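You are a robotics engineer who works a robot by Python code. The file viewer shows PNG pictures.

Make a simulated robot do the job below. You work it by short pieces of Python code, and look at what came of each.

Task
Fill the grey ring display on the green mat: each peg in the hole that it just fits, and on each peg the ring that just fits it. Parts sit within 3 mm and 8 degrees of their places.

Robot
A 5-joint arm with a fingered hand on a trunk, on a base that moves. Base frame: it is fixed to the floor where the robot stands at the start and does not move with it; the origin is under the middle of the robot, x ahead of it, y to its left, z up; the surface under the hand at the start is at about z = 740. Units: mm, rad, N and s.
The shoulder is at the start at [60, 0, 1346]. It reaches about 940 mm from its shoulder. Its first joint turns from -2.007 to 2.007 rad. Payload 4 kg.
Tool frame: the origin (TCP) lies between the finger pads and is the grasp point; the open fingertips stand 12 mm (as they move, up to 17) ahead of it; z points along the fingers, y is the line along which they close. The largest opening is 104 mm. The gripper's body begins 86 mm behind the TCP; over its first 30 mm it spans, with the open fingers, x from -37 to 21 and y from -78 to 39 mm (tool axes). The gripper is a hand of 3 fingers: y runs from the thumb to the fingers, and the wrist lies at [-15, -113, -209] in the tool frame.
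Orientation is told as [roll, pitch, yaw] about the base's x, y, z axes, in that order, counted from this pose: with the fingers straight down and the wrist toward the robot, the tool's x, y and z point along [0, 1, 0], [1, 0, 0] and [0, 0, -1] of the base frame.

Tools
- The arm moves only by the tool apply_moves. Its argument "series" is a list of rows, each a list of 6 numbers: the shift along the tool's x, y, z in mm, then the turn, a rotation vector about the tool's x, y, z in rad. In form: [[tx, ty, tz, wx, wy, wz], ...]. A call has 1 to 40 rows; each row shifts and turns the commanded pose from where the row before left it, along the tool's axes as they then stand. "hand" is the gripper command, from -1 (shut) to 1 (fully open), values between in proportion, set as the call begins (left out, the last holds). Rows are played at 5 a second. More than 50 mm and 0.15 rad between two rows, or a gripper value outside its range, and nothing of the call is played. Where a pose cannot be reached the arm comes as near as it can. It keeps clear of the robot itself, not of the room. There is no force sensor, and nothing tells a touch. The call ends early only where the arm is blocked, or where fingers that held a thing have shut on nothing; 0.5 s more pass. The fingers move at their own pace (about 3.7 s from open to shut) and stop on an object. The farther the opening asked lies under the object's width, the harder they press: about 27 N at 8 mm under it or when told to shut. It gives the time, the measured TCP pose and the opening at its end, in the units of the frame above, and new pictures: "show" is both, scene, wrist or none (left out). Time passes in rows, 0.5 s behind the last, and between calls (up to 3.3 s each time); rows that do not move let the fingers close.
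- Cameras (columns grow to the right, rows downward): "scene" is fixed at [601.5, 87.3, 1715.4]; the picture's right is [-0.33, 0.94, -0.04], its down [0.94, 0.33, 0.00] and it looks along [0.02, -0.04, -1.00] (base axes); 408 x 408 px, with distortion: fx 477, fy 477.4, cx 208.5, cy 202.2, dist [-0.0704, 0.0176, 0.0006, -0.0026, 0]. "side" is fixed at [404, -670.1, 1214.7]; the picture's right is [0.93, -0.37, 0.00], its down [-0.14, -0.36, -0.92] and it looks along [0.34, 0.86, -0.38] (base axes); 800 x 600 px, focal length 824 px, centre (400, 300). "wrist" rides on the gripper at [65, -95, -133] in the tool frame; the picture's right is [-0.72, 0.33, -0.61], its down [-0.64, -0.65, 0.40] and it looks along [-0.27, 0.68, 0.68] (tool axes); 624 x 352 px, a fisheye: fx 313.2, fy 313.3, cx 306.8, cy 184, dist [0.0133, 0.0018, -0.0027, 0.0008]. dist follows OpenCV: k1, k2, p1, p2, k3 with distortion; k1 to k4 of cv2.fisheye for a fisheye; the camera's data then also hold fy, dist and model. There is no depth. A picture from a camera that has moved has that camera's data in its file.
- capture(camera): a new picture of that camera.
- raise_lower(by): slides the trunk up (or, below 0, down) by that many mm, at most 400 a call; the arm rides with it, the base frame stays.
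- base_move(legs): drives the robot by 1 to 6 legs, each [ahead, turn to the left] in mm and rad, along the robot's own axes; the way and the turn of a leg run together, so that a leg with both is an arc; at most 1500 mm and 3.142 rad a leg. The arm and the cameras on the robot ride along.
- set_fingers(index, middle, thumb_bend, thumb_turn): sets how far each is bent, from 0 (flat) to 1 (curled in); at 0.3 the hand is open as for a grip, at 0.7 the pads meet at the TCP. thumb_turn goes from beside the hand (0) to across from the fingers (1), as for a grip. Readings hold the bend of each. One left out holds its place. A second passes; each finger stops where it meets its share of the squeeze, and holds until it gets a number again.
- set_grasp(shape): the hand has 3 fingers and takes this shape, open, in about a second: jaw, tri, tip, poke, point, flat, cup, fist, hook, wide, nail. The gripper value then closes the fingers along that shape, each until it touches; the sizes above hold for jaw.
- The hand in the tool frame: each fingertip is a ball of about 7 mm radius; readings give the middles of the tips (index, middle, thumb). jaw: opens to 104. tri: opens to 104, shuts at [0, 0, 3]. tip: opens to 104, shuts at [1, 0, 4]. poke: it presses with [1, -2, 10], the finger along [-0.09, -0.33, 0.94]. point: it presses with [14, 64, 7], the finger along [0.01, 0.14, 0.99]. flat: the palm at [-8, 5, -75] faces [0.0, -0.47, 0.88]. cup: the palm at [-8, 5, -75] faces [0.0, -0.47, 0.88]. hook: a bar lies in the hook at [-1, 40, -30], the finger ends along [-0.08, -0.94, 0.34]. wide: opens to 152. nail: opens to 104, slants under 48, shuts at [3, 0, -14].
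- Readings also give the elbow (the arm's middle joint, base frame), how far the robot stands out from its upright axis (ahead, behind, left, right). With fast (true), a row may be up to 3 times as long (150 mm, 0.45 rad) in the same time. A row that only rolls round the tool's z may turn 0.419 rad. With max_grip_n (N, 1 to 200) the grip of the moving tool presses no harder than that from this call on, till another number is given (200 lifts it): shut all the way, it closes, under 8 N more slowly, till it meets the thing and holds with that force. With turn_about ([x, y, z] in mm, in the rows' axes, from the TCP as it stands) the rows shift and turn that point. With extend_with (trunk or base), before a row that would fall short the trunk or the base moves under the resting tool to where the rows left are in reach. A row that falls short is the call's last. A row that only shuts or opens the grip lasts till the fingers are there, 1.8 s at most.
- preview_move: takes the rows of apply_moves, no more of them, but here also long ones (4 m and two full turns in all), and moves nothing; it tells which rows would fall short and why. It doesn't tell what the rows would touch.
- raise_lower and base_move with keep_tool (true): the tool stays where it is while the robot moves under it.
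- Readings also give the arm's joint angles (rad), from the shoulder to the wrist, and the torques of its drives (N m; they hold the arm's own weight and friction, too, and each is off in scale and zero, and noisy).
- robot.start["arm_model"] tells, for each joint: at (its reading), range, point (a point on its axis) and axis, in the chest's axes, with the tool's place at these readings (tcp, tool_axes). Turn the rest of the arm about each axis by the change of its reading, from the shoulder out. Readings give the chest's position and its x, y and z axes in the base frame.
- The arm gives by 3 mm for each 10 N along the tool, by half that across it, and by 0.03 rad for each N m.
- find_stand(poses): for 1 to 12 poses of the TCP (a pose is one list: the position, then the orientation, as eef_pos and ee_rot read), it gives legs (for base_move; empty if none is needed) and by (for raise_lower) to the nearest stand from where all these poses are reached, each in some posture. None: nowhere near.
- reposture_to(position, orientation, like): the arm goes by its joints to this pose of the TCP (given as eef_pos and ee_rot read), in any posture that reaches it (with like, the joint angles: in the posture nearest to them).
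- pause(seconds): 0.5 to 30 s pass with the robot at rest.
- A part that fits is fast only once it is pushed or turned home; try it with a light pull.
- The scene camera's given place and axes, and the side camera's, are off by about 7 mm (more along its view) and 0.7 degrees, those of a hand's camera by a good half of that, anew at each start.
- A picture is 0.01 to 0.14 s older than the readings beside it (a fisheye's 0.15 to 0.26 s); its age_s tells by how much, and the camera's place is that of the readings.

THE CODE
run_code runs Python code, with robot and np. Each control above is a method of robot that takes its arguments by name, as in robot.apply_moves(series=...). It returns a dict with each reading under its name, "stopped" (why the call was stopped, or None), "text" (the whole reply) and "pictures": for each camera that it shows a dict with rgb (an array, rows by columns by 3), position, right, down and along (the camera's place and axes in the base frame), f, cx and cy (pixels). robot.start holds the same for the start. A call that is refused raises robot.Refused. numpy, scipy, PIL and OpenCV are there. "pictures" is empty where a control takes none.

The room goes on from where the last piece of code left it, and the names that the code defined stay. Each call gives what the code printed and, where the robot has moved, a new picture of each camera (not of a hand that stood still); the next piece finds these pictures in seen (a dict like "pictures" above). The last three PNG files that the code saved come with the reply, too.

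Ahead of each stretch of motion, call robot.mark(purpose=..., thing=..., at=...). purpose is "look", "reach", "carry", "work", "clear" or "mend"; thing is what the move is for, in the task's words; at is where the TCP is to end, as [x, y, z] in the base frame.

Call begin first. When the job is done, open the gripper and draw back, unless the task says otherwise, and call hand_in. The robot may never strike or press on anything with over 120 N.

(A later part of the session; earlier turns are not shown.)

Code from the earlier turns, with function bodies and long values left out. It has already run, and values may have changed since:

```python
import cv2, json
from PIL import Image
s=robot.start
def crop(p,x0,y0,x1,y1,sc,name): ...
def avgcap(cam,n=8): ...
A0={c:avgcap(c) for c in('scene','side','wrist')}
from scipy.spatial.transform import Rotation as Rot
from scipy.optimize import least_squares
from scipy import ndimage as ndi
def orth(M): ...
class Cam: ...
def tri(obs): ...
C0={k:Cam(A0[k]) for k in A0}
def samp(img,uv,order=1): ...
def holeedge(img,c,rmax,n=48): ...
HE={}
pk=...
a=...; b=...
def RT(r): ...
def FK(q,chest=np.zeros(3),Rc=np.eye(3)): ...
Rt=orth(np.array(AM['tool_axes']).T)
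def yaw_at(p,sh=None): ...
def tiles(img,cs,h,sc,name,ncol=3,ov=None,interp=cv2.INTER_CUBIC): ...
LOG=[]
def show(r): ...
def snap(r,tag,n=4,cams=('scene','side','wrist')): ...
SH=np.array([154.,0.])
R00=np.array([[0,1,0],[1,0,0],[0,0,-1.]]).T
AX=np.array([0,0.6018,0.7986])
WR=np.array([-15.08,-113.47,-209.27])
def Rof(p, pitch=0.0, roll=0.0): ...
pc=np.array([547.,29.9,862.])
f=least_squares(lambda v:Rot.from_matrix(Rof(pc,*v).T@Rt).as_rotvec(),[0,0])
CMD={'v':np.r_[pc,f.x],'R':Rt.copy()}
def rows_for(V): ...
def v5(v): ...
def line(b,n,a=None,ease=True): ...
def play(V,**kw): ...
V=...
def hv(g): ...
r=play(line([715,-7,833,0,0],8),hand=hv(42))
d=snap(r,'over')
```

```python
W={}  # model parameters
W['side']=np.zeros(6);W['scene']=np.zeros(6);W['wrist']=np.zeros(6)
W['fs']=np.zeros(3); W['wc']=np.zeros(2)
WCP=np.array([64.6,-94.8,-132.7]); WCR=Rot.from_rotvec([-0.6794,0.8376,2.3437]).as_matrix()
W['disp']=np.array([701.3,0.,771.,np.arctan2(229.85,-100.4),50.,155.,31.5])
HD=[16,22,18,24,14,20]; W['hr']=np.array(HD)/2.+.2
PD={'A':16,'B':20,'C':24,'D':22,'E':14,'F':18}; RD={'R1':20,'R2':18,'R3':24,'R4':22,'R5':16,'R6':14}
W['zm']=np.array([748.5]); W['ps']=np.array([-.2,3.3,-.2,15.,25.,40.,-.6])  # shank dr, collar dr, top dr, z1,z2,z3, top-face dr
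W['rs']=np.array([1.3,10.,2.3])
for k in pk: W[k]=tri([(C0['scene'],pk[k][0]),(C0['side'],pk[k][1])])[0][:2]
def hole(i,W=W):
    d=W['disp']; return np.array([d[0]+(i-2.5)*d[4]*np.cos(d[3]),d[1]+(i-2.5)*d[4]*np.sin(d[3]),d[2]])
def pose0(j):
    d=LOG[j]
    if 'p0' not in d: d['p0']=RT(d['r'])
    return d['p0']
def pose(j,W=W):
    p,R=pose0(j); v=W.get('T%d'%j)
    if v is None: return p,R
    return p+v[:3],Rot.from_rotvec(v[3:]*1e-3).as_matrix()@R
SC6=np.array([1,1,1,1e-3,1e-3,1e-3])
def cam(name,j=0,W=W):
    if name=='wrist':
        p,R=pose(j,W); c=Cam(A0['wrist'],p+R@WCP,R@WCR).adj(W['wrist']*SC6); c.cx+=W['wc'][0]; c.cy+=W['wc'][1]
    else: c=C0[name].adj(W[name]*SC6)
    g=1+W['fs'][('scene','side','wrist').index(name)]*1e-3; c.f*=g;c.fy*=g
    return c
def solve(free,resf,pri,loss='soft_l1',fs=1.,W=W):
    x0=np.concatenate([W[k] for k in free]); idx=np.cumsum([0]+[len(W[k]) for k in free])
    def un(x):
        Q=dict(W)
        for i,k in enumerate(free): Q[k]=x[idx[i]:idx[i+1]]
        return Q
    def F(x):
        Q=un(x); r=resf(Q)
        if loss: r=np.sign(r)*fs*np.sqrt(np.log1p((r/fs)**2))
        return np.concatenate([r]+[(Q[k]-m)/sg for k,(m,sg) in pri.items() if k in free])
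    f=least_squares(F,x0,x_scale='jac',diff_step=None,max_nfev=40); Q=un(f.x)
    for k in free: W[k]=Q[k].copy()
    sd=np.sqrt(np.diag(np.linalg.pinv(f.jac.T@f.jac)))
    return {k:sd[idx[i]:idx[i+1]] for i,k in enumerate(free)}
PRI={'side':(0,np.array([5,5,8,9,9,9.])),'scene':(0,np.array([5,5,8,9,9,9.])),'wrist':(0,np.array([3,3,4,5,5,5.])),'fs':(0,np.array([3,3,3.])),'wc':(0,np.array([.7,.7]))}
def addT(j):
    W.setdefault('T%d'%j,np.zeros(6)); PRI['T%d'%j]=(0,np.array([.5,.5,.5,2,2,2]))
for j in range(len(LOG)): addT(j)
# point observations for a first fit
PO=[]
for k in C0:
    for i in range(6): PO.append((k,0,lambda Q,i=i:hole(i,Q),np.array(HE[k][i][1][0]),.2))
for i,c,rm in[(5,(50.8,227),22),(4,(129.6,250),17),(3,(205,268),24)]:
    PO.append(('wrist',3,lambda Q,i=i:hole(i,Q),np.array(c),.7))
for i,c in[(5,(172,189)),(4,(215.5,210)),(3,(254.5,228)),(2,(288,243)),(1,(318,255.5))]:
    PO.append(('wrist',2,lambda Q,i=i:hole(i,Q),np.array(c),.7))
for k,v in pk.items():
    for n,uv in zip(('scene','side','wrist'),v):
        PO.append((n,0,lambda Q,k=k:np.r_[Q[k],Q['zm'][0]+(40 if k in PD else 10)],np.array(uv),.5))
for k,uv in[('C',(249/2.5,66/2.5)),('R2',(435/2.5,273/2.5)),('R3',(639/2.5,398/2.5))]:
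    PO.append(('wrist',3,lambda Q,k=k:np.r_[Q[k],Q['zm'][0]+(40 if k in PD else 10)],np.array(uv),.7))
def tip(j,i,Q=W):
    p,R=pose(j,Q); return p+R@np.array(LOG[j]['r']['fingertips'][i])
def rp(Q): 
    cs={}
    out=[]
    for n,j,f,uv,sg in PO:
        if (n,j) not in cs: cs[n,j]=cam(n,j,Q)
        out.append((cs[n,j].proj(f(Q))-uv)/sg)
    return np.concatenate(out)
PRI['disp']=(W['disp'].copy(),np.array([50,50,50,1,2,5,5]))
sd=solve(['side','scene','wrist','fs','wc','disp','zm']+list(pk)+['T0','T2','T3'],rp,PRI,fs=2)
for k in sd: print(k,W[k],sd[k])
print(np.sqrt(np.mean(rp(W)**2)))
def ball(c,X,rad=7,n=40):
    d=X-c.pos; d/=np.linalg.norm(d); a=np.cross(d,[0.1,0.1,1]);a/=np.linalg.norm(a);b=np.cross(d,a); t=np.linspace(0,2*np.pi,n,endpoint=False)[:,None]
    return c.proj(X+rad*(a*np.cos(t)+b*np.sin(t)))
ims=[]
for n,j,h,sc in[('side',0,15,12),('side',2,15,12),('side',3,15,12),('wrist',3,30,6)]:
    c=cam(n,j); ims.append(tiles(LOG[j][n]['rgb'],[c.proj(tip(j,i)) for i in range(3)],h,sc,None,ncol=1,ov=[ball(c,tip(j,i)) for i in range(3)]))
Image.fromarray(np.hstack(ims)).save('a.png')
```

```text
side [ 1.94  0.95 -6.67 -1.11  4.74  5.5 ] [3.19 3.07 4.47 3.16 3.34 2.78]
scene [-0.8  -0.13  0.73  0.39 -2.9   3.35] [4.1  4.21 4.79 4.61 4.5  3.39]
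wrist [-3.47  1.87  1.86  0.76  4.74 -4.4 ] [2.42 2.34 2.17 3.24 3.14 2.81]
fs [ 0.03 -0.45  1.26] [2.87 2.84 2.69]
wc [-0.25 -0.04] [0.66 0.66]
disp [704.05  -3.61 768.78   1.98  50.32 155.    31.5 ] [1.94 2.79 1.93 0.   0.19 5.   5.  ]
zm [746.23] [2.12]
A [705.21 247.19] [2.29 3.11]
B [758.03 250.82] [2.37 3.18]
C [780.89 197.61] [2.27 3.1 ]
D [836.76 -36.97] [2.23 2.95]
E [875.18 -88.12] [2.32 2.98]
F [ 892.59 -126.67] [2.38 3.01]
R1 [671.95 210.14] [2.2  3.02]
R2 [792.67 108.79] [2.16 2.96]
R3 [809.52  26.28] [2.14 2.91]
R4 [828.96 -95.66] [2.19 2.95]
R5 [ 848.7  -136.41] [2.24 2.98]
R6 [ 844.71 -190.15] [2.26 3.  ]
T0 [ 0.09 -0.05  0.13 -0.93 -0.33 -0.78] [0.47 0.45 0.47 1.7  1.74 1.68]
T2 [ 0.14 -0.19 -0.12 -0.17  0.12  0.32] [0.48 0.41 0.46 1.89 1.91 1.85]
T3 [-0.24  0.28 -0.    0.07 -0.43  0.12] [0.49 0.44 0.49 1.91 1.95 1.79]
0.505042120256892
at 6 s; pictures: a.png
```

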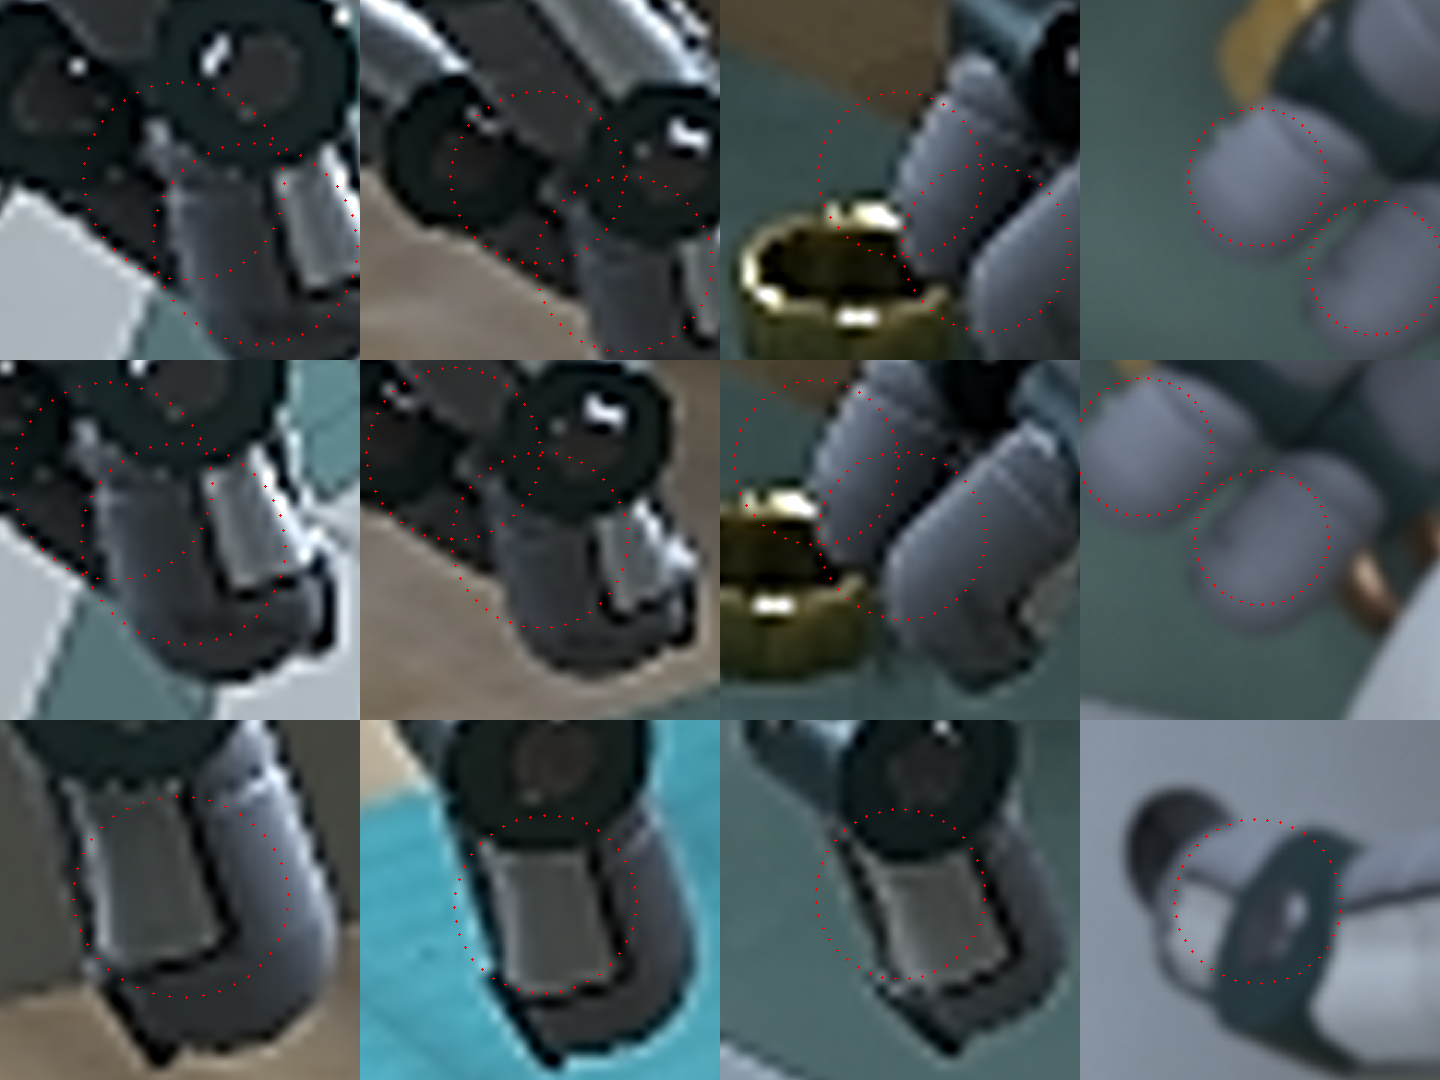

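```python
for n,j,i,o in[('side',0,2,(3.5,4.2)),('side',0,1,(2.7,3.5)),('side',2,2,(4.5,5)),('side',2,1,(4.2,4.4)),('side',3,2,(6,4.7)),('side',3,1,(5.4,5.1)),('wrist',3,0,(.2,2.5)),('wrist',3,1,(-.3,4.5))]:
    PO.append((n,j,lambda Q,j=j,i=i:tip(j,i,Q),cam(n,j).proj(tip(j,i))+o,.6 if n=='side' else 1.))
sd=solve(['side','scene','wrist','fs','wc','disp','zm']+list(pk)+['T0','T2','T3'],rp,PRI,fs=2)
for k in sd: print(k,W[k],sd[k])
print(np.sqrt(np.mean(rp(W)**2)),rp(W)[-16:])
# ---- edge features: f(Q,c)->(points Nx3, tangents Nx3)
def circ(C,r,a):
    return C+r*np.stack([np.cos(a),np.sin(a),0*a],-1),np.stack([-np.sin(a),np.cos(a),0*a],-1)
def seg(A,B,n,m=.05):
    t=np.linspace(m,1-m,n)[:,None]; return A+(B-A)*t,np.tile((B-A)/np.linalg.norm(B-A),(n,1))
def cat(L): return np.concatenate([l[0] for l in L]),np.concatenate([l[1] for l in L])
def f_hole(i,n=32):
    return lambda Q,c:circ(hole(i,Q),Q['hr'][i],np.linspace(0,2*np.pi,n,endpoint=False))
def rect(cx,cy,z,a,hl,hw):
    u=np.array([np.cos(a),np.sin(a),0]);v=np.array([-u[1],u[0],0]);C=np.array([cx,cy,z]); return [C+u*hl*i+v*hw*j for i,j in[(-1,-1),(1,-1),(1,1),(-1,1)]]
def f_disp(Q,c):
    d=Q['disp'];K=rect(d[0],d[1],d[2],d[3],d[5],d[6]); return cat([seg(K[i],K[(i+1)%4],[40,12][i%2],[.02,.1][i%2]) for i in range(4)])
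def sides(C,r,z0,z1,az,n):
    L=[]
    for sg in(1,-1):
        o=C+r*np.array([np.cos(az+sg*np.pi/2),np.sin(az+sg*np.pi/2),0]); a,b=(z0,z1) if sg>0 else (z1,z0); L.append(seg(o+[0,0,a],o+[0,0,b],n,0))
    return L
def pegcurves(C,D,ps,c,tilt=None,top=True):
    v=c.pos-C-[0,0,20]; az=np.arctan2(v[1],v[0]); el=np.arctan2(v[2],np.hypot(v[0],v[1])); r=D/2; Z=np.zeros(3); L=[]
    r0,r1,r2=r+ps[0],r+ps[1],r+ps[2]; up=lambda z:np.array([0,0,z])
    if c.model=='radial':
        L.append(circ(up(ps[5]),r+ps[6],az+np.pi+np.linspace(-.6,.6,5)))
        L.append(circ(up(ps[3]),r1,az+np.linspace(-1.5,1.5,12)))
        L+=sides(Z,r1,ps[3]+1,ps[4]-1,az,3)
    else:
        L.append(circ(up(0),r0,az+np.linspace(-1.4,1.4,14)))
        L+=sides(Z,r0,1.5,8 if c.model is None else 4,az,5)
        L+=sides(Z,r1,ps[3]+1,ps[4]-1,az,5)
        L.append(circ(up(ps[3]),r1,az+np.r_[np.linspace(-1.4,-1.1,2),np.linspace(1.1,1.4,2)]))
        if top:
            L+=sides(Z,r2,ps[5]-(8 if c.model is None else 5),ps[5]-1.5,az,4)
            L.append(circ(up(ps[5]),r+ps[6],az+np.pi+np.linspace(-1.3,1.3,12)))
    X,T=cat(L)
    if tilt is not None:
        M=Rot.from_rotvec([-tilt[1],tilt[0],0]).as_matrix(); X=X@M.T;T=T@M.T
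    return X+C,T
def f_peg(k): return lambda Q,c:pegcurves(np.r_[Q[k],Q['zm']],PD[k]+Q['pd']['ABCDEF'.index(k)],Q['ps'],c)
W['pd']=np.zeros(6);PRI['pd']=(0,.3)
W['br']=np.array([7,7,7.4]);PRI['br']=(np.array([7,7,7.4]),.4)
def f_ball(j,i,a0,a1,n=10):
    def f(Q,c):
        X=tip(j,i,Q); d=X-c.pos; d/=np.linalg.norm(d); a=c.R[:,0]-d*(d@c.R[:,0]);a/=np.linalg.norm(a);b=np.cross(d,a); t=np.radians(np.linspace(a0,a1,n))[:,None]
        return X+Q['br'][i]*(a*np.cos(t)+b*np.sin(t)),a*np.sin(t)-b*np.cos(t)
    return f
GAM={'scene':1.,'side':1.,'wrist':2.2}
def lin(j,n):
    d=LOG[j][n]
    if 'lin' not in d: d['lin']=(d['avg']/128.)**GAM[n]*128/GAM[n]
    return d['lin']
def inpoly(uv,polys):
    m=np.zeros(len(uv),bool)
    for P in polys: m|=np.array([cv2.pointPolygonTest(np.array(P,np.float32),(float(u[0]),float(u[1])),False)>=0 for u in uv])
    return m
def measure(n,j,f,rng=2.5,sg=.4,mask=(),ming=3.,test=None,name='',chan=None):
    c=cam(n,j); X,T=f(W,c); uv=c.proj(X); t=c.proj(X+.05*T)-uv; t/=np.linalg.norm(t,axis=1,keepdims=True); nr=np.stack([-t[:,1],t[:,0]],-1)
    sx=np.arange(-rng-1.5,rng+1.501,.1); img=lin(j,n)
    pr=np.mean([samp(img,uv[:,None]+sx[None,:,None]*nr[:,None]+o*t[:,None]) for o in(-.7,0,.7)],0)
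    g=ndi.gaussian_filter1d(pr,6,axis=1,order=1,mode='nearest')*10
    if chan is None:
        m=g.mean(2); g=np.sqrt(m**2+3*((g-m[...,None])**2).sum(2))
    else: g=chan(g)
    g=g[:,15:-15]; i=g.argmax(1); off=sx[15:-15][i]; ok=(i>0)&(i<g.shape[1]-1)&(g.max(1)>ming)
    h,w=img.shape[:2]; ok&=(uv[:,0]>4)&(uv[:,0]<w-4)&(uv[:,1]>4)&(uv[:,1]<h-4)
    if len(mask): ok&=~inpoly(uv,mask)
    m=uv+off[:,None]*nr
    if test is not None: ok&=test(samp(LOG[j][n]['avg'],m-2.2*nr),samp(LOG[j][n]['avg'],m+2.2*nr))
    return dict(n=n,j=j,f=f,ok=ok,m=m,nr=nr,sg=sg,name=name)
W['eb']=np.zeros(3)
def eres(MS,Q,split=False):
    cs={};out=[]
    for M in MS:
        key=(M['n'],M['j'] if M['n']=='wrist' else 0)
        if key not in cs: cs[key]=cam(*key,Q)
        c=cs[key]; X,_=M['f'](Q,c); ok=M['ok']
        out.append(((c.proj(X[ok])-M['m'][ok])*M['nr'][ok]).sum(1)/M['sg'])
    return out if split else np.concatenate(out)
def overlay(n,j,MS,box,sc,name=None,extra=()):
    x0,y0,x1,y1=[int(round(b)) for b in box]; M=np.array([[sc,0,-x0*sc+(sc-1)/2],[0,sc,-y0*sc+(sc-1)/2]],float)
    t=cv2.warpAffine(LOG[j][n]['rgb'],M,(int((x1-x0)*sc),int((y1-y0)*sc)),flags=cv2.INTER_CUBIC); c=cam(n,j)
    dot=lambda q,col,r=1:cv2.circle(t,(int((q[0]-x0)*sc),int((q[1]-y0)*sc)),r,col,-1)
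    for m in MS:
        if m['n']!=n or m['j']!=j: continue
        for q in m['m'][m['ok']]: dot(q,(0,255,255),2)
        for q in c.proj(m['f'](W,c)[0]): dot(q,(255,0,0))
    for f in extra:
        for q in c.proj(f(W,c)[0]): dot(q,(255,0,255))
    if name: Image.fromarray(t).save(name)
    return t
OPEN=[[(236,352),(240,330),(310,283),(335,240),(372,196),(345,204),(326,198),(308,172),(345,140),(415,106),(624,160),(624,352)]]
HALF=[[(258,292),(270,268),(320,268),(340,236),(316,234),(292,206),(345,145),(415,106),(624,160),(624,352),(480,352),(450,275),(370,324),(340,330),(275,315)]]
gold=lambda a,b:(a[:,0]-a[:,2]>18)
def basemeas(rng):
    MS=[]
    for n,j,mask in[('scene',0,[]),('side',0,[]),('wrist',0,OPEN),('wrist',1,OPEN),('wrist',2,OPEN),('wrist',3,HALF)]:
        for i in range(6): MS.append(measure(n,j,f_hole(i),rng,mask=mask,name='h%d'%i))
        MS.append(measure(n,j,f_disp,rng,mask=mask,name='disp'))
        for k in PD: MS.append(measure(n,j,f_peg(k),rng,sg=.6,mask=mask,test=gold,name=k))
    for n,j,i,a0,a1 in[('side',0,2,-15,85),('side',0,1,80,150),('side',1,2,-15,85),('side',1,1,80,150),('side',2,2,-15,85),('side',2,1,80,150),('side',3,2,-20,80),('side',3,1,110,170),('wrist',3,0,80,200),('wrist',3,1,50,190),('wrist',0,0,90,200),('wrist',0,1,60,180)]:
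        MS.append(measure(n,j,f_ball(j,i,a0,a1),rng,sg=.6,name='b%d'%i))
    return [m for m in MS if m['ok'].sum()>2]
PRI['ps']=(W['ps'].copy(),2.)
FREE0=['side','scene','wrist','fs','wc','disp','hr','zm','ps','pd','br']+list(PD)
for rng in(3,2.,2.):
    MS0=basemeas(rng); sd=solve(FREE0+['T0','T1','T2','T3'],lambda Q:eres(MS0,Q),PRI)
for k in sd: print(k,W[k],sd[k])
print([(m['n'],m['j'],m['name'],round(float(np.median(e)*m['sg']),2),round(float(e.std()*m['sg']),2)) for m,e in zip(MS0,eres(MS0,W,True))])
overlay('wrist',3,MS0,(0,0,400,340),4,'a.png'); overlay('side',0,MS0,(460,380,680,530),7,'b.png');overlay('scene',0,MS0,(50,200,310,325),6,'c.png');
```

```text
side [-1.3  -1.88 -3.72  0.53  3.86  5.3 ] [2.57 1.58 2.65 2.07 3.18 1.76]
scene [ 0.51 -0.71 -2.46  1.19  0.27  3.48] [3.93 4.14 3.54 4.42 4.17 3.14]
wrist [-4.07 -0.08 -4.03  3.54  5.14 -2.94] [0.7  0.75 1.09 2.88 3.03 2.6 ]
fs [-0.41 -0.82  3.05] [2.84 2.82 2.47]
wc [-0.18  0.1 ] [0.65 0.65]
disp [701.23   0.24 772.61   1.98  50.26 155.    31.5 ] [0.63 0.68 0.63 0.   0.13 5.   5.  ]
zm [750.3] [0.81]
A [702.39 250.94] [1.14 1.21]
B [755.18 254.58] [1.24 1.27]
C [778.11 201.39] [1.11 1.15]
D [833.59 -33.15] [1.04 1.03]
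E [871.89 -84.19] [1.13 1.06]
F [ 889.24 -122.67] [1.2 1.1]
R1 [669.14 213.9 ] [1.03 1.1 ]
R2 [789.87 112.6 ] [0.97 0.95]
R3 [806.65  30.19] [0.92 0.88]
R4 [825.81 -91.68] [1.02 1.  ]
R5 [ 845.48 -132.35] [1.09 1.05]
R6 [ 841.46 -186.02] [1.14 1.06]
T0 [-0.01 -0.03  0.43 -0.51 -0.78 -1.8 ] [0.44 0.44 0.44 1.68 1.64 1.65]
T2 [ 0.6  -0.2  -0.03  0.39 -1.74  0.73] [0.39 0.4  0.4  1.87 1.77 1.84]
T3 [-0.57  0.23 -0.42 -0.27  0.98  1.35] [0.45 0.43 0.44 1.87 1.92 1.77]
0.6989967114621359 [-0.18 -0.09  1.83  0.63 -0.71 -0.82  0.15 -0.45 -3.72  0.31 -2.49 -0.36  0.64  1.08  0.59 -1.44]
side [-1.96  0.05 -8.71  1.83  7.06  3.92] [1.67 0.81 2.24 1.01 2.11 1.06]
scene [ 3.04 -0.01 -1.51  0.17 -3.9   3.81] [3.1  3.75 3.11 4.   3.26 2.16]
wrist [-3.98 -1.3   1.42  0.23  3.49 -3.52] [0.39 0.39 0.57 2.26 2.3  1.5 ]
fs [-0.53  0.42 -2.9 ] [2.83 2.47 1.39]
wc [-0.89  0.31] [0.58 0.54]
disp [703.41  -0.83 771.15   1.98  50.41 156.28  32.18] [0.46 0.39 0.45 0.   0.09 0.29 0.07]
hr [ 8.06 11.07  9.1  12.21  7.2  10.27] [0.08 0.06 0.06 0.05 0.04 0.04]
zm [750.55] [0.56]
ps [-0.1   3.21 -0.42 13.42 25.   38.98 -1.06] [0.09 0.09 0.1  0.27 2.   0.19 0.18]
pd [ 0.24  0.17  0.25 -0.28 -0.2  -0.19] [0.17 0.17 0.17 0.18 0.18 0.18]
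br [6.53 7.14 7.97] [0.21 0.17 0.24]
A [705.23 250.28] [0.76 0.63]
B [757.56 254.03] [0.82 0.68]
C [780.72 201.26] [0.76 0.62]
D [836.87 -33.93] [0.63 0.59]
E [875.06 -85.53] [0.71 0.68]
F [ 892.55 -124.1 ] [0.75 0.74]
T0 [ 0.11 -0.22  0.34 -0.63  1.11 -0.29] [0.34 0.38 0.34 1.12 1.11 1.1 ]
T1 [-0.08 -0.4   1.11 -1.88  1.11 -0.4 ] [0.31 0.33 0.33 1.16 1.17 1.08]
T2 [ 2.38 -0.01 -1.16 -0.03  3.88 -0.07] [0.29 0.3  0.31 1.11 1.16 1.09]
T3 [-2.37  0.62 -0.3   1.46 -6.83  1.  ] [0.37 0.38 0.37 1.31 1.5  1.09]
[('scene', 0, 'h0', 0.0, 0.11), ('scene', 0, 'h1', 0.0, 0.07), ('scene', 0, 'h2', 0.1, 0.14), ('scene', 0, 'h3', 0.1, 0.1), ('scene', 0, 'h4', 0.19, 0.12), ('scene', 0, 'h5', 0.1, 0.07), ('scene', 0, 'disp', -0.05, 0.13), ('scene', 0, 'A', -0.11, 0.32), ('scene', 0, 'B', -0.01, 0.1), ('scene', 0, 'C', -0.15, 0.74), ('scene', 0, 'D', -0.2, 0.19), ('scene', 0, 'E', -0.11, 0.65), ('scene', 0, 'F', -0.2, 0.71), ('side', 0, 'h0', 0.0, 0.1), ('side', 0, 'h1', -0.0, 0.09), ('side', 0, 'h2', 0.0, 0.11), ('side', 0, 'h3', 0.1, 0.16), ('side', 0, 'h4', 0.1, 0.08), ('side', 0, 'h5', 0.1, 0.11), ('side', 0, 'disp', -0.01, 0.09), ('side', 0, 'A', -0.2, 0.35), ('side', 0, 'B', -0.19, 0.32), ('side', 0, 'C', -0.2, 0.38), ('side', 0, 'D', -0.29, 0.42), ('side', 0, 'E', -0.29, 0.36), ('side', 0, 'F', -0.31, 0.37), ('wrist', 0, 'h0', 0.0, 0.3), ('wrist', 0, 'h1', 0.0, 0.1), ('wrist', 0, 'h2', 0.01, 0.1), ('wrist', 0, 'h3', 0.1, 0.12), ('wrist', 0, 'h4', 0.1, 0.1), ('wrist', 0, 'h5', 0.0, 0.1), ('wrist', 0, 'disp', 0.0, 0.1), ('wrist', 0, 'A', 0.09, 0.33), ('wrist', 0, 'B', 0.2, 0.55), ('wrist', 0, 'C', 0.19, 0.28), ('wrist', 0, 'D', 0.49, 0.44), ('wrist', 0, 'E', 0.6, 0.52), ('wrist', 0, 'F', 0.4, 0.43), ('wrist', 1, 'h1', -0.0, 0.1), ('wrist', 1, 'h2', -0.0, 0.09), ('wrist', 1, 'h3', -0.0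, 0.08), ('wrist', 1, 'h4', -0.0, 0.09), ('wrist', 1, 'h5', 0.0, 0.12), ('wrist', 1, 'disp', 0.1, 0.13), ('wrist', 1, 'A', 0.29, 0.46), ('wrist', 1, 'B', 0.09, 0.56), ('wrist', 1, 'C', 0.11, 0.45), ('wrist', 1, 'D', 0.2, 0.46), ('wrist', 1, 'E', 0.61, 0.51), ('wrist', 1, 'F', 0.3, 0.56), ('wrist', 2, 'h1', 0.01, 0.09), ('wrist', 2, 'h2', 0.0, 0.17), ('wrist', 2, 'h3', -0.0, 0.13), ('wrist', 2, 'h4', -0.0, 0.15), ('wrist', 2, 'h5', -0.05, 0.13), ('wrist', 2, 'disp', 0.01, 0.12), ('wrist', 2, 'A', -0.1, 0.37), ('wrist', 2, 'B', 0.11, 0.74), ('wrist', 2, 'C', -0.01, 0.48), ('wrist', 2, 'D', 0.2, 0.63), ('wrist', 2, 'E', 0.42, 0.52), ('wrist', 2, 'F', 0.31, 0.51), ('wrist', 3, 'h2', -0.22, 0.06), ('wrist', 3, 'h3', -0.09, 0.24), ('wrist', 3, 'h4', -0.28, 0.2), ('wrist', 3, 'h5', -0.11, 0.12), ('wrist', 3, 'disp', -0.0, 0.17), ('wrist', 3, 'B', -0.1, 0.5), ('wrist', 3, 'C', -0.1, 0.54), ('wrist', 3, 'D', -0.1, 0.51), ('side', 0, 'b2', 0.04, 0.39), ('side', 0, 'b1', 0.0, 0.06), ('side', 1, 'b2', -1.78, 0.73), ('side', 1, 'b1', -0.02, 0.98), ('side', 2, 'b2', -0.08, 0.53), ('side', 2, 'b1', -0.19, 0.12), ('side', 3, 'b2', -0.06, 0.65), ('side', 3, 'b1', -0.58, 1.22), ('wrist', 3, 'b0', 0.8, 0.94), ('wrist', 3, 'b1', 0.03, 0.69), ('wrist', 0, 'b0', -0.03, 0.47), ('wrist', 0, 'b1', 0.1, 0.1)]
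at 6 s; pictures: a.png, b.png, c.png
```

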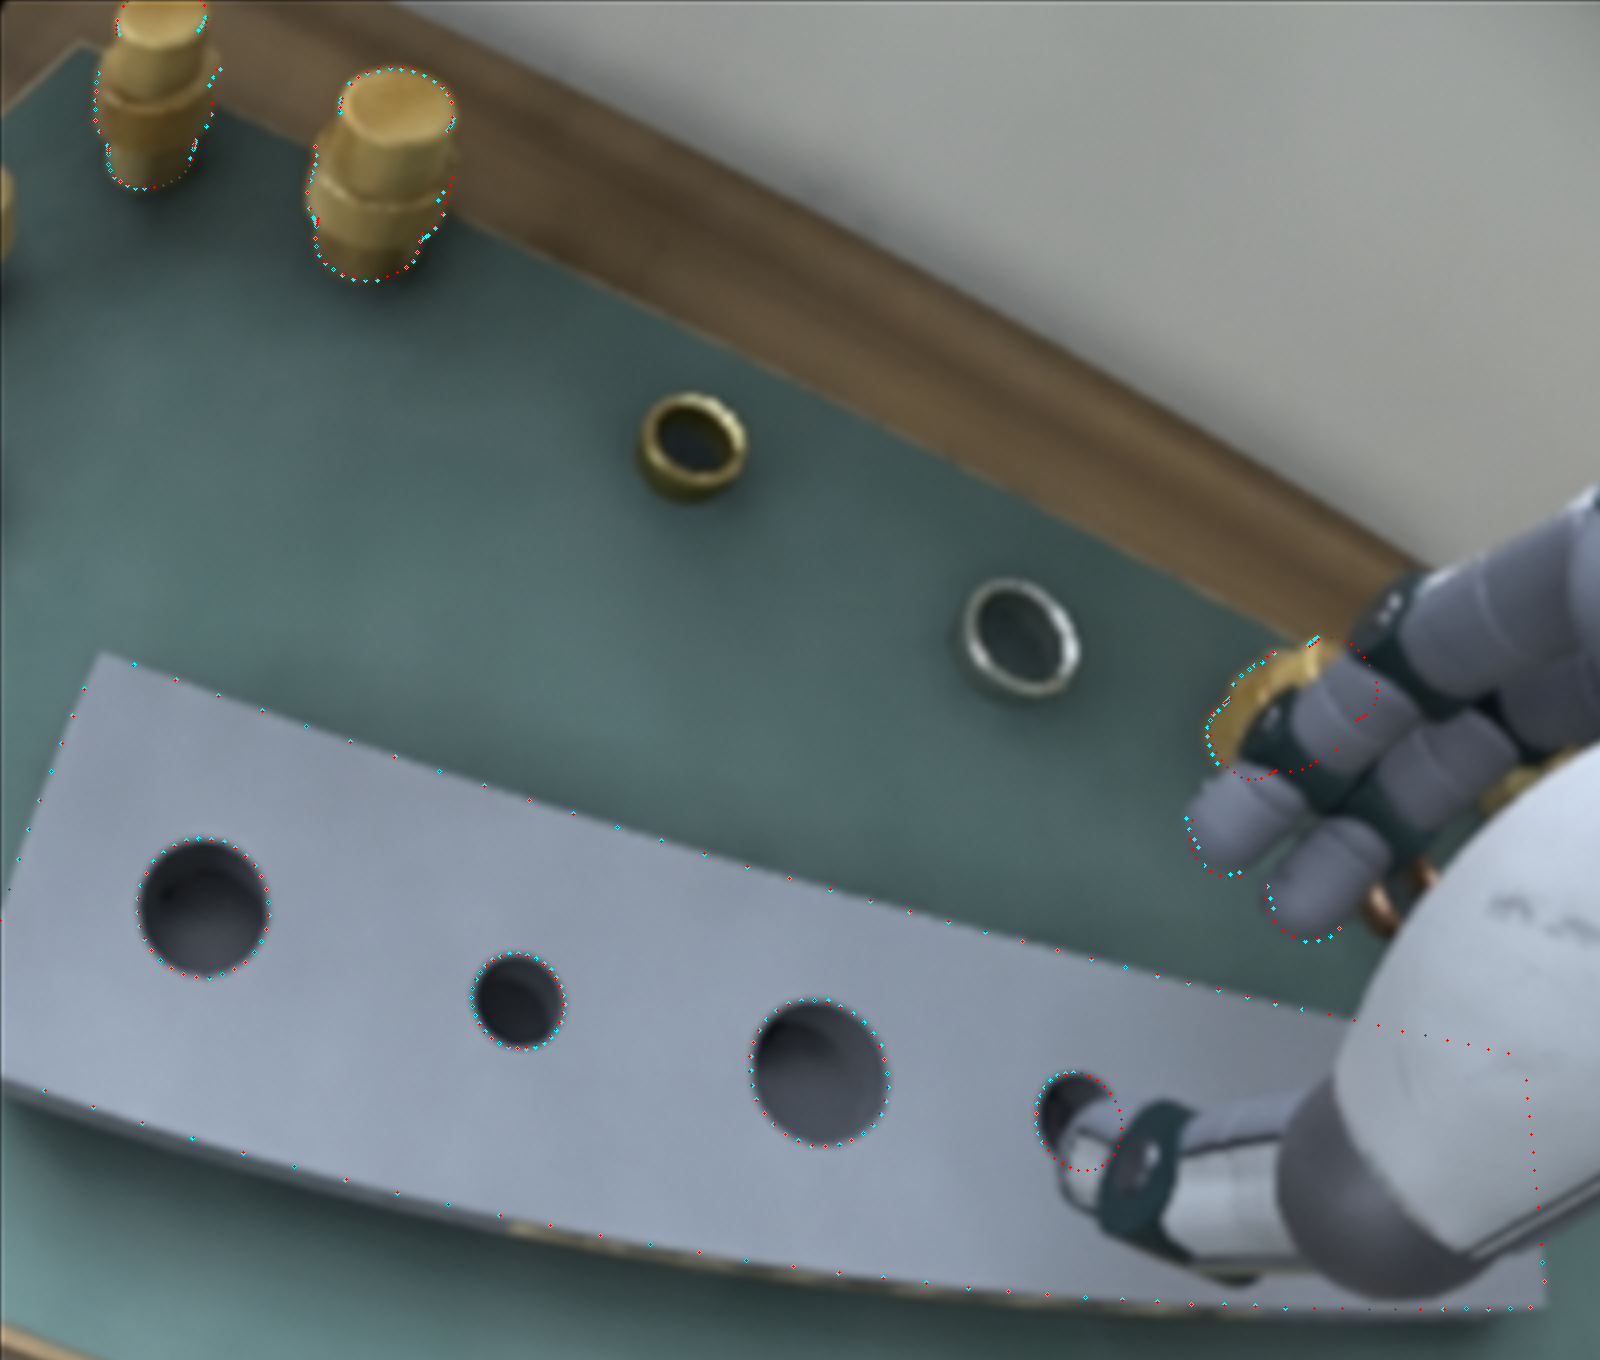

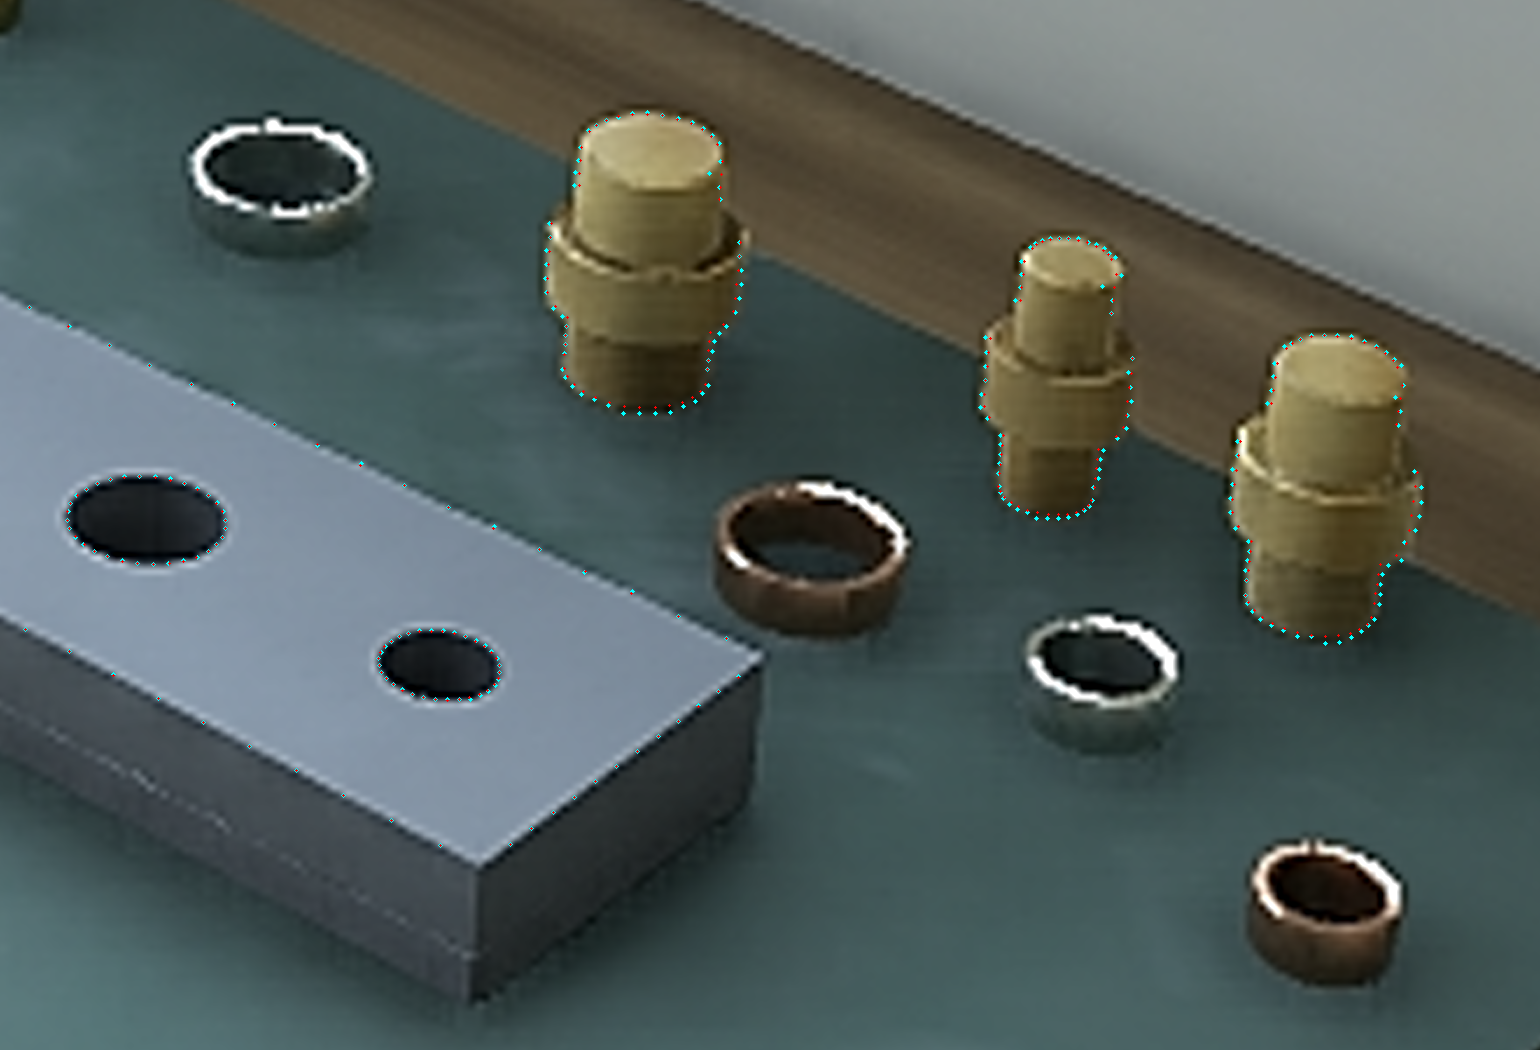

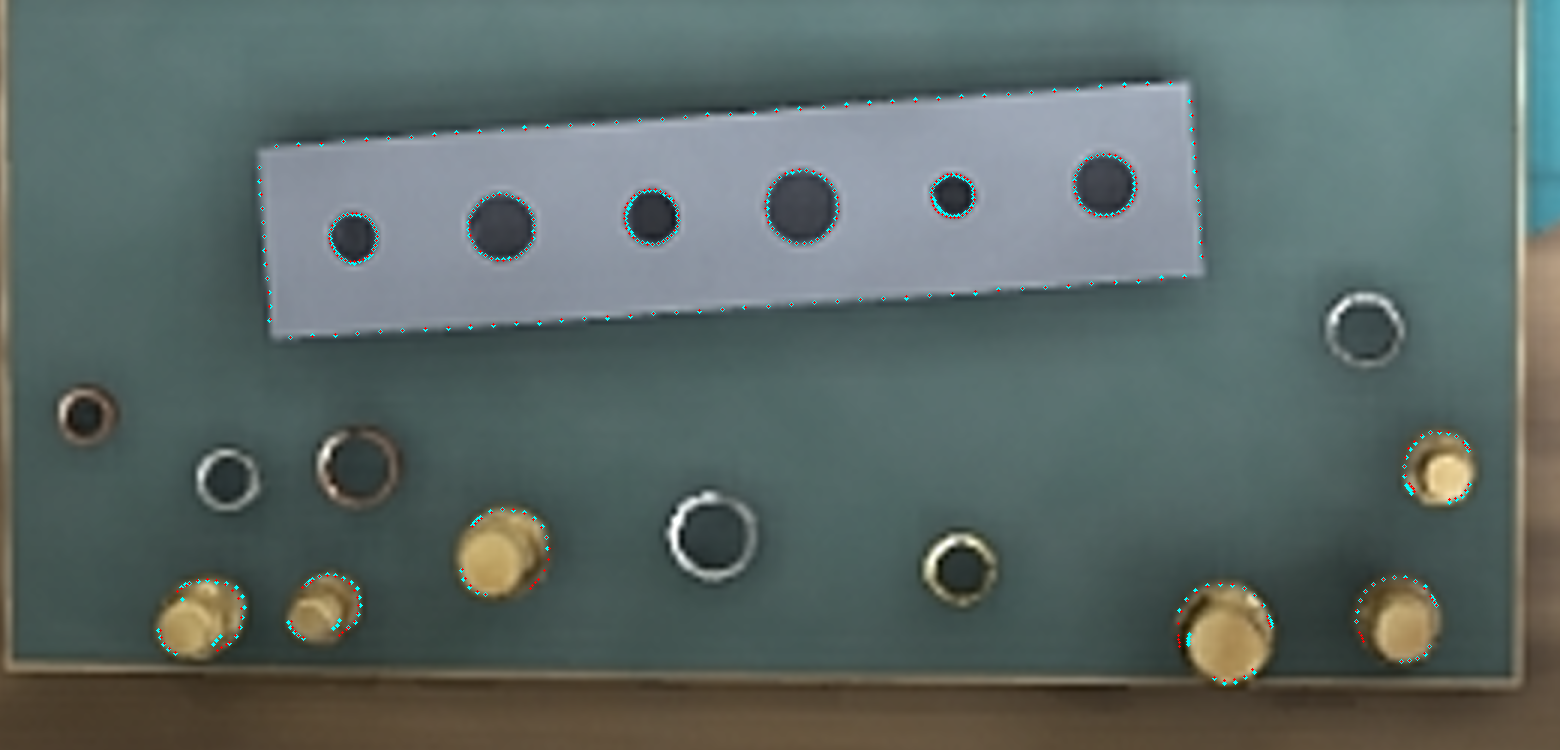

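```python
for n in('wrist','side','scene'):
    q=avgcap(n,4); o=LOG[3][n]; print(n,q['age_s'],o['age_s'],q['position'],o['position'],q['sd'],o['sd'],np.abs(q['avg']-o['avg']).mean())
    if n=='wrist':
        a=q['avg'][150:330,10:250].mean(2);b=o['avg'][150:330,10:250].mean(2)
    elif n=='side':
        a=q['avg'][280:390,385:510].mean(2);b=o['avg'][280:390,385:510].mean(2)
    else: continue
    print(cv2.findTransformECC(a,b,np.eye(2,3,dtype=np.float32),cv2.MOTION_TRANSLATION))
    Image.fromarray(np.clip(128+4*(q['avg']-o['avg']),0,255).astype(np.uint8)).save(n+'.png')
ims=[]
for n,j,h,sc in[('side',0,15,10),('side',1,15,10),('side',2,15,10),('side',3,15,10),('wrist',0,30,5),('wrist',3,30,5)]:
    c=cam(n,j); ims.append(tiles(LOG[j][n]['rgb'],[c.proj(tip(j,i)) for i in range(3)],h,sc,None,ncol=1,ov=[ball(c,tip(j,i),W['br'][i]) for i in range(3)]))
Image.fromarray(np.hstack(ims)).save('a.png')
for d in LOG:
    p,R=RT(d['r']); c=Cam(d['wrist']); print(d['tag'],p,c.pos-R@WCP,FK(d['r']['joint angles'],np.array(d['r']['chest position']))[0])
```

```text
wrist 0.227 0.227 [623.5  60.  966.1] [623.5  60.  966.1] 5.9817038 5.4337783 0.8770969
(0.9999896142511198, array([[1., 0., 0.],
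       [0., 1., 0.]], dtype=float32))
side 0.036 0.036 [ 404.  -670.1 1214.7] [ 404.  -670.1 1214.7] 0.59943795 0.396467 0.51937795
(0.9999839980797931, array([[ 1.,  0., -0.],
       [ 0.,  1., -0.]], dtype=float32))
scene 0.034 0.034 [ 601.5   87.3 1715.4] [ 601.5   87.3 1715.4] 0.6134819 0.40688077 0.5327188
start [ 454.    30.  1021.3] [ 452.89   29.07 1020.77] [ 454.29   29.99 1022.03]
base [ 547.6   30.4 1021.6] [ 548.99   29.27 1021.57] [ 549.29   28.79 1022.33]
low [546.2  29.7 862.3] [547.67  29.52 861.91] [546.44  31.06 862.25]
over [714.3  -7.  833.3] [715.24  -8.32 833.12] [713.4   -6.85 832.94]
at 6 s; pictures: wrist.png, side.png, a.png
```

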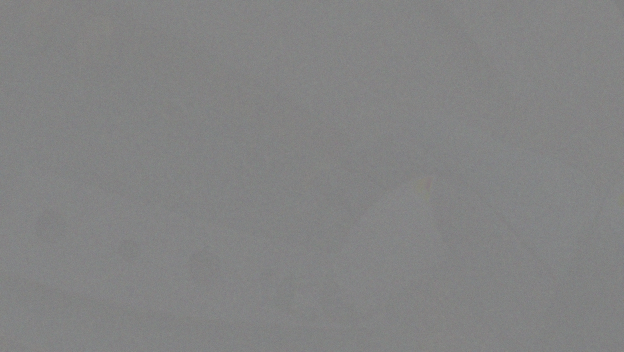

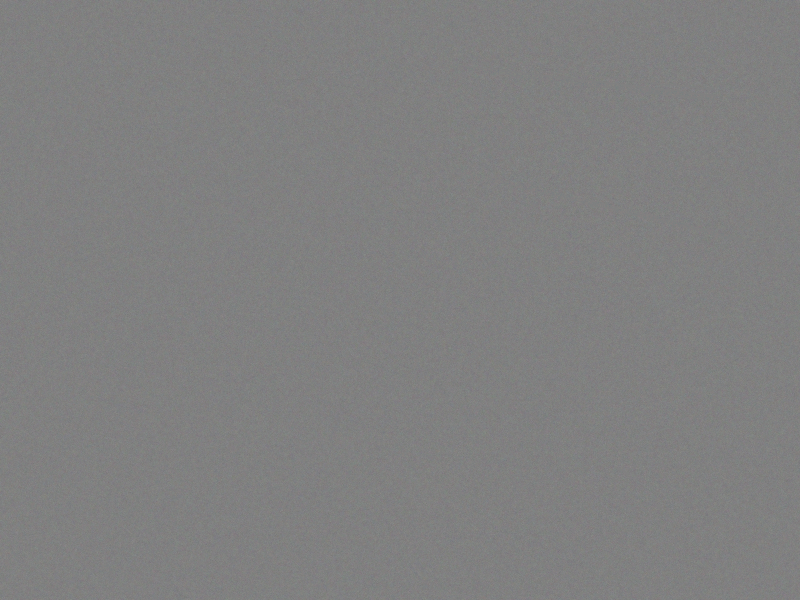

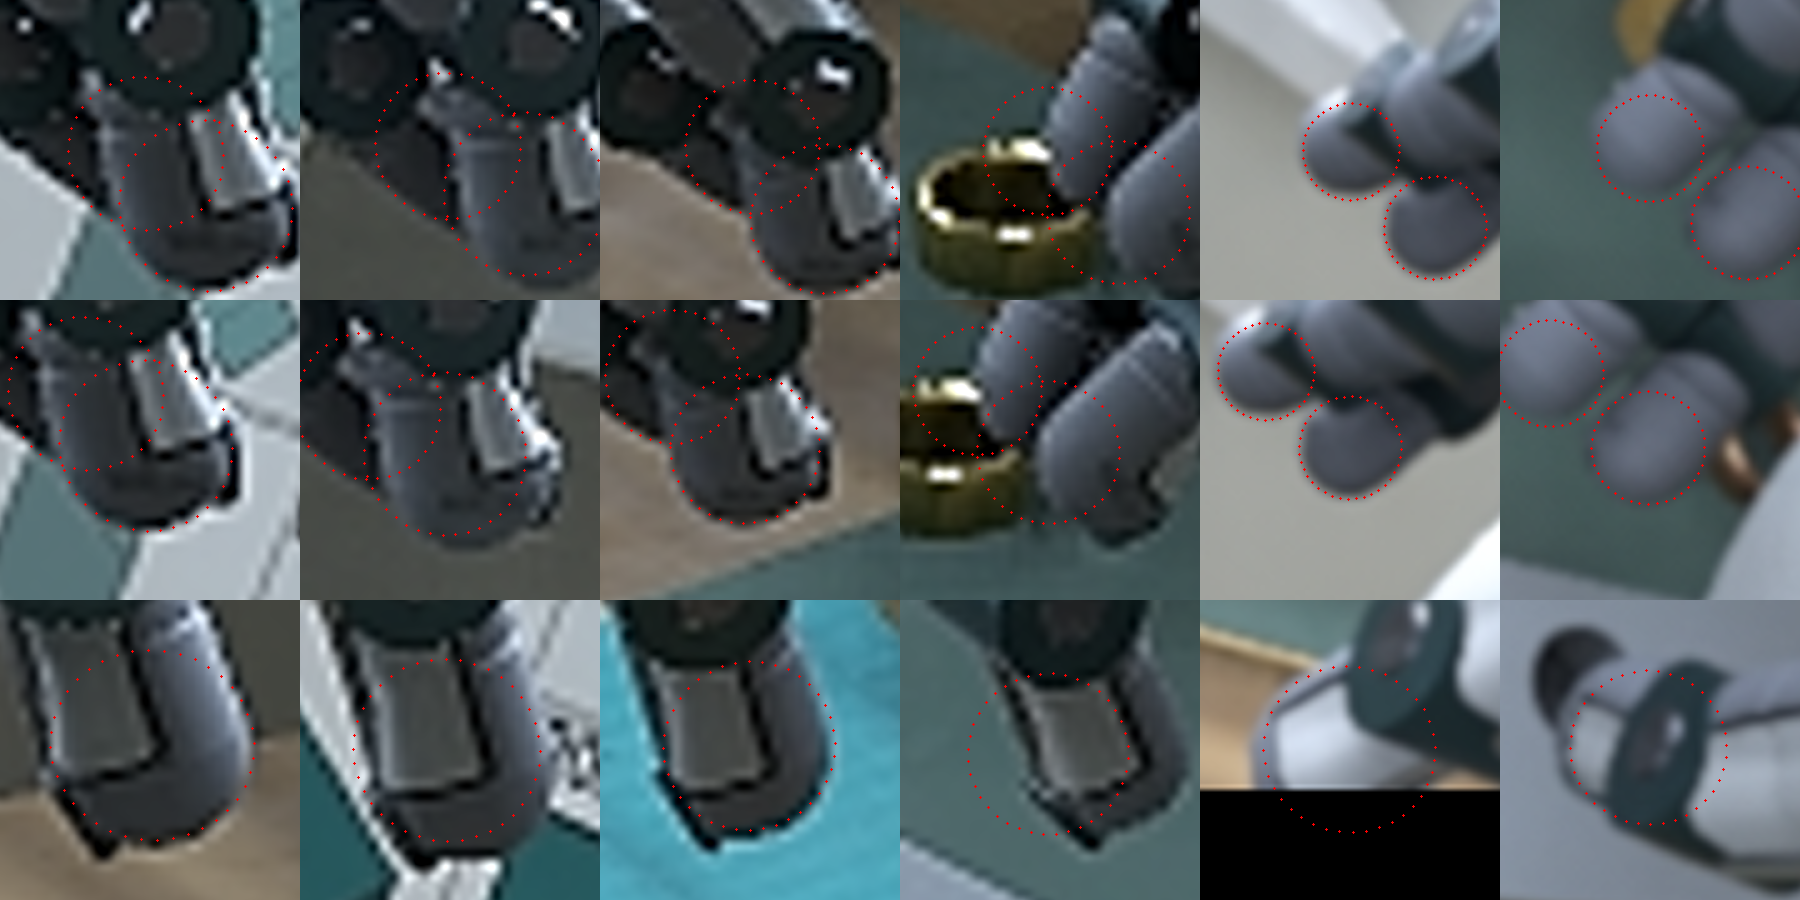

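```python
r=robot.pause(seconds=.5); show(r); d=snap(r,'over2'); addT(4)
a=LOG[4]['wrist']['avg'][150:330,10:250].mean(2);b=LOG[3]['wrist']['avg'][150:330,10:250].mean(2)
print(cv2.findTransformECC(a,b,np.eye(2,3,dtype=np.float32),cv2.MOTION_TRANSLATION))
a=LOG[4]['side']['avg'][280:390,385:510].mean(2);b=LOG[3]['side']['avg'][280:390,385:510].mean(2)
print(cv2.findTransformECC(a,b,np.eye(2,3,dtype=np.float32),cv2.MOTION_TRANSLATION))
overlay('wrist',4,[],(0,0,400,340),3,'a.png',extra=[f_hole(i) for i in range(6)]+[f_disp]+[f_peg(k) for k in PD]);
```

```text
{'stopped': None, 't': 6.4, 'eef_pos': [714.3, -7.0, 833.4], 'ee_rot': [-0.002, 0.001, -0.039], 'finger_gap': 41.9, 'fingertips': [[5.4, 27.7, 4.6], [-10.9, 28.3, 3.7], [-0.6, -29.2, 2.8]], 'joint angles': [0.04, 0.913, 0.0, 1.88, 0.0, -0.297, -0.002], 'joint torques': [0.31, -16.72, 0.26, -4.23, 0.02, -0.7, -0.16], 'chest position': [93.2, 0.7, 1185.5], 'robot x, y, heading': [91.5, 0.2, -0.003]}
(0.9873650386465951, array([[ 1.  ,  0.  ,  8.01],
       [ 0.  ,  1.  , -4.69]], dtype=float32))
(0.9962421282268994, array([[1.  , 0.  , 0.17],
       [0.  , 1.  , 0.15]], dtype=float32))
at 6 s; pictures: scene, wrist, side, a.png
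```

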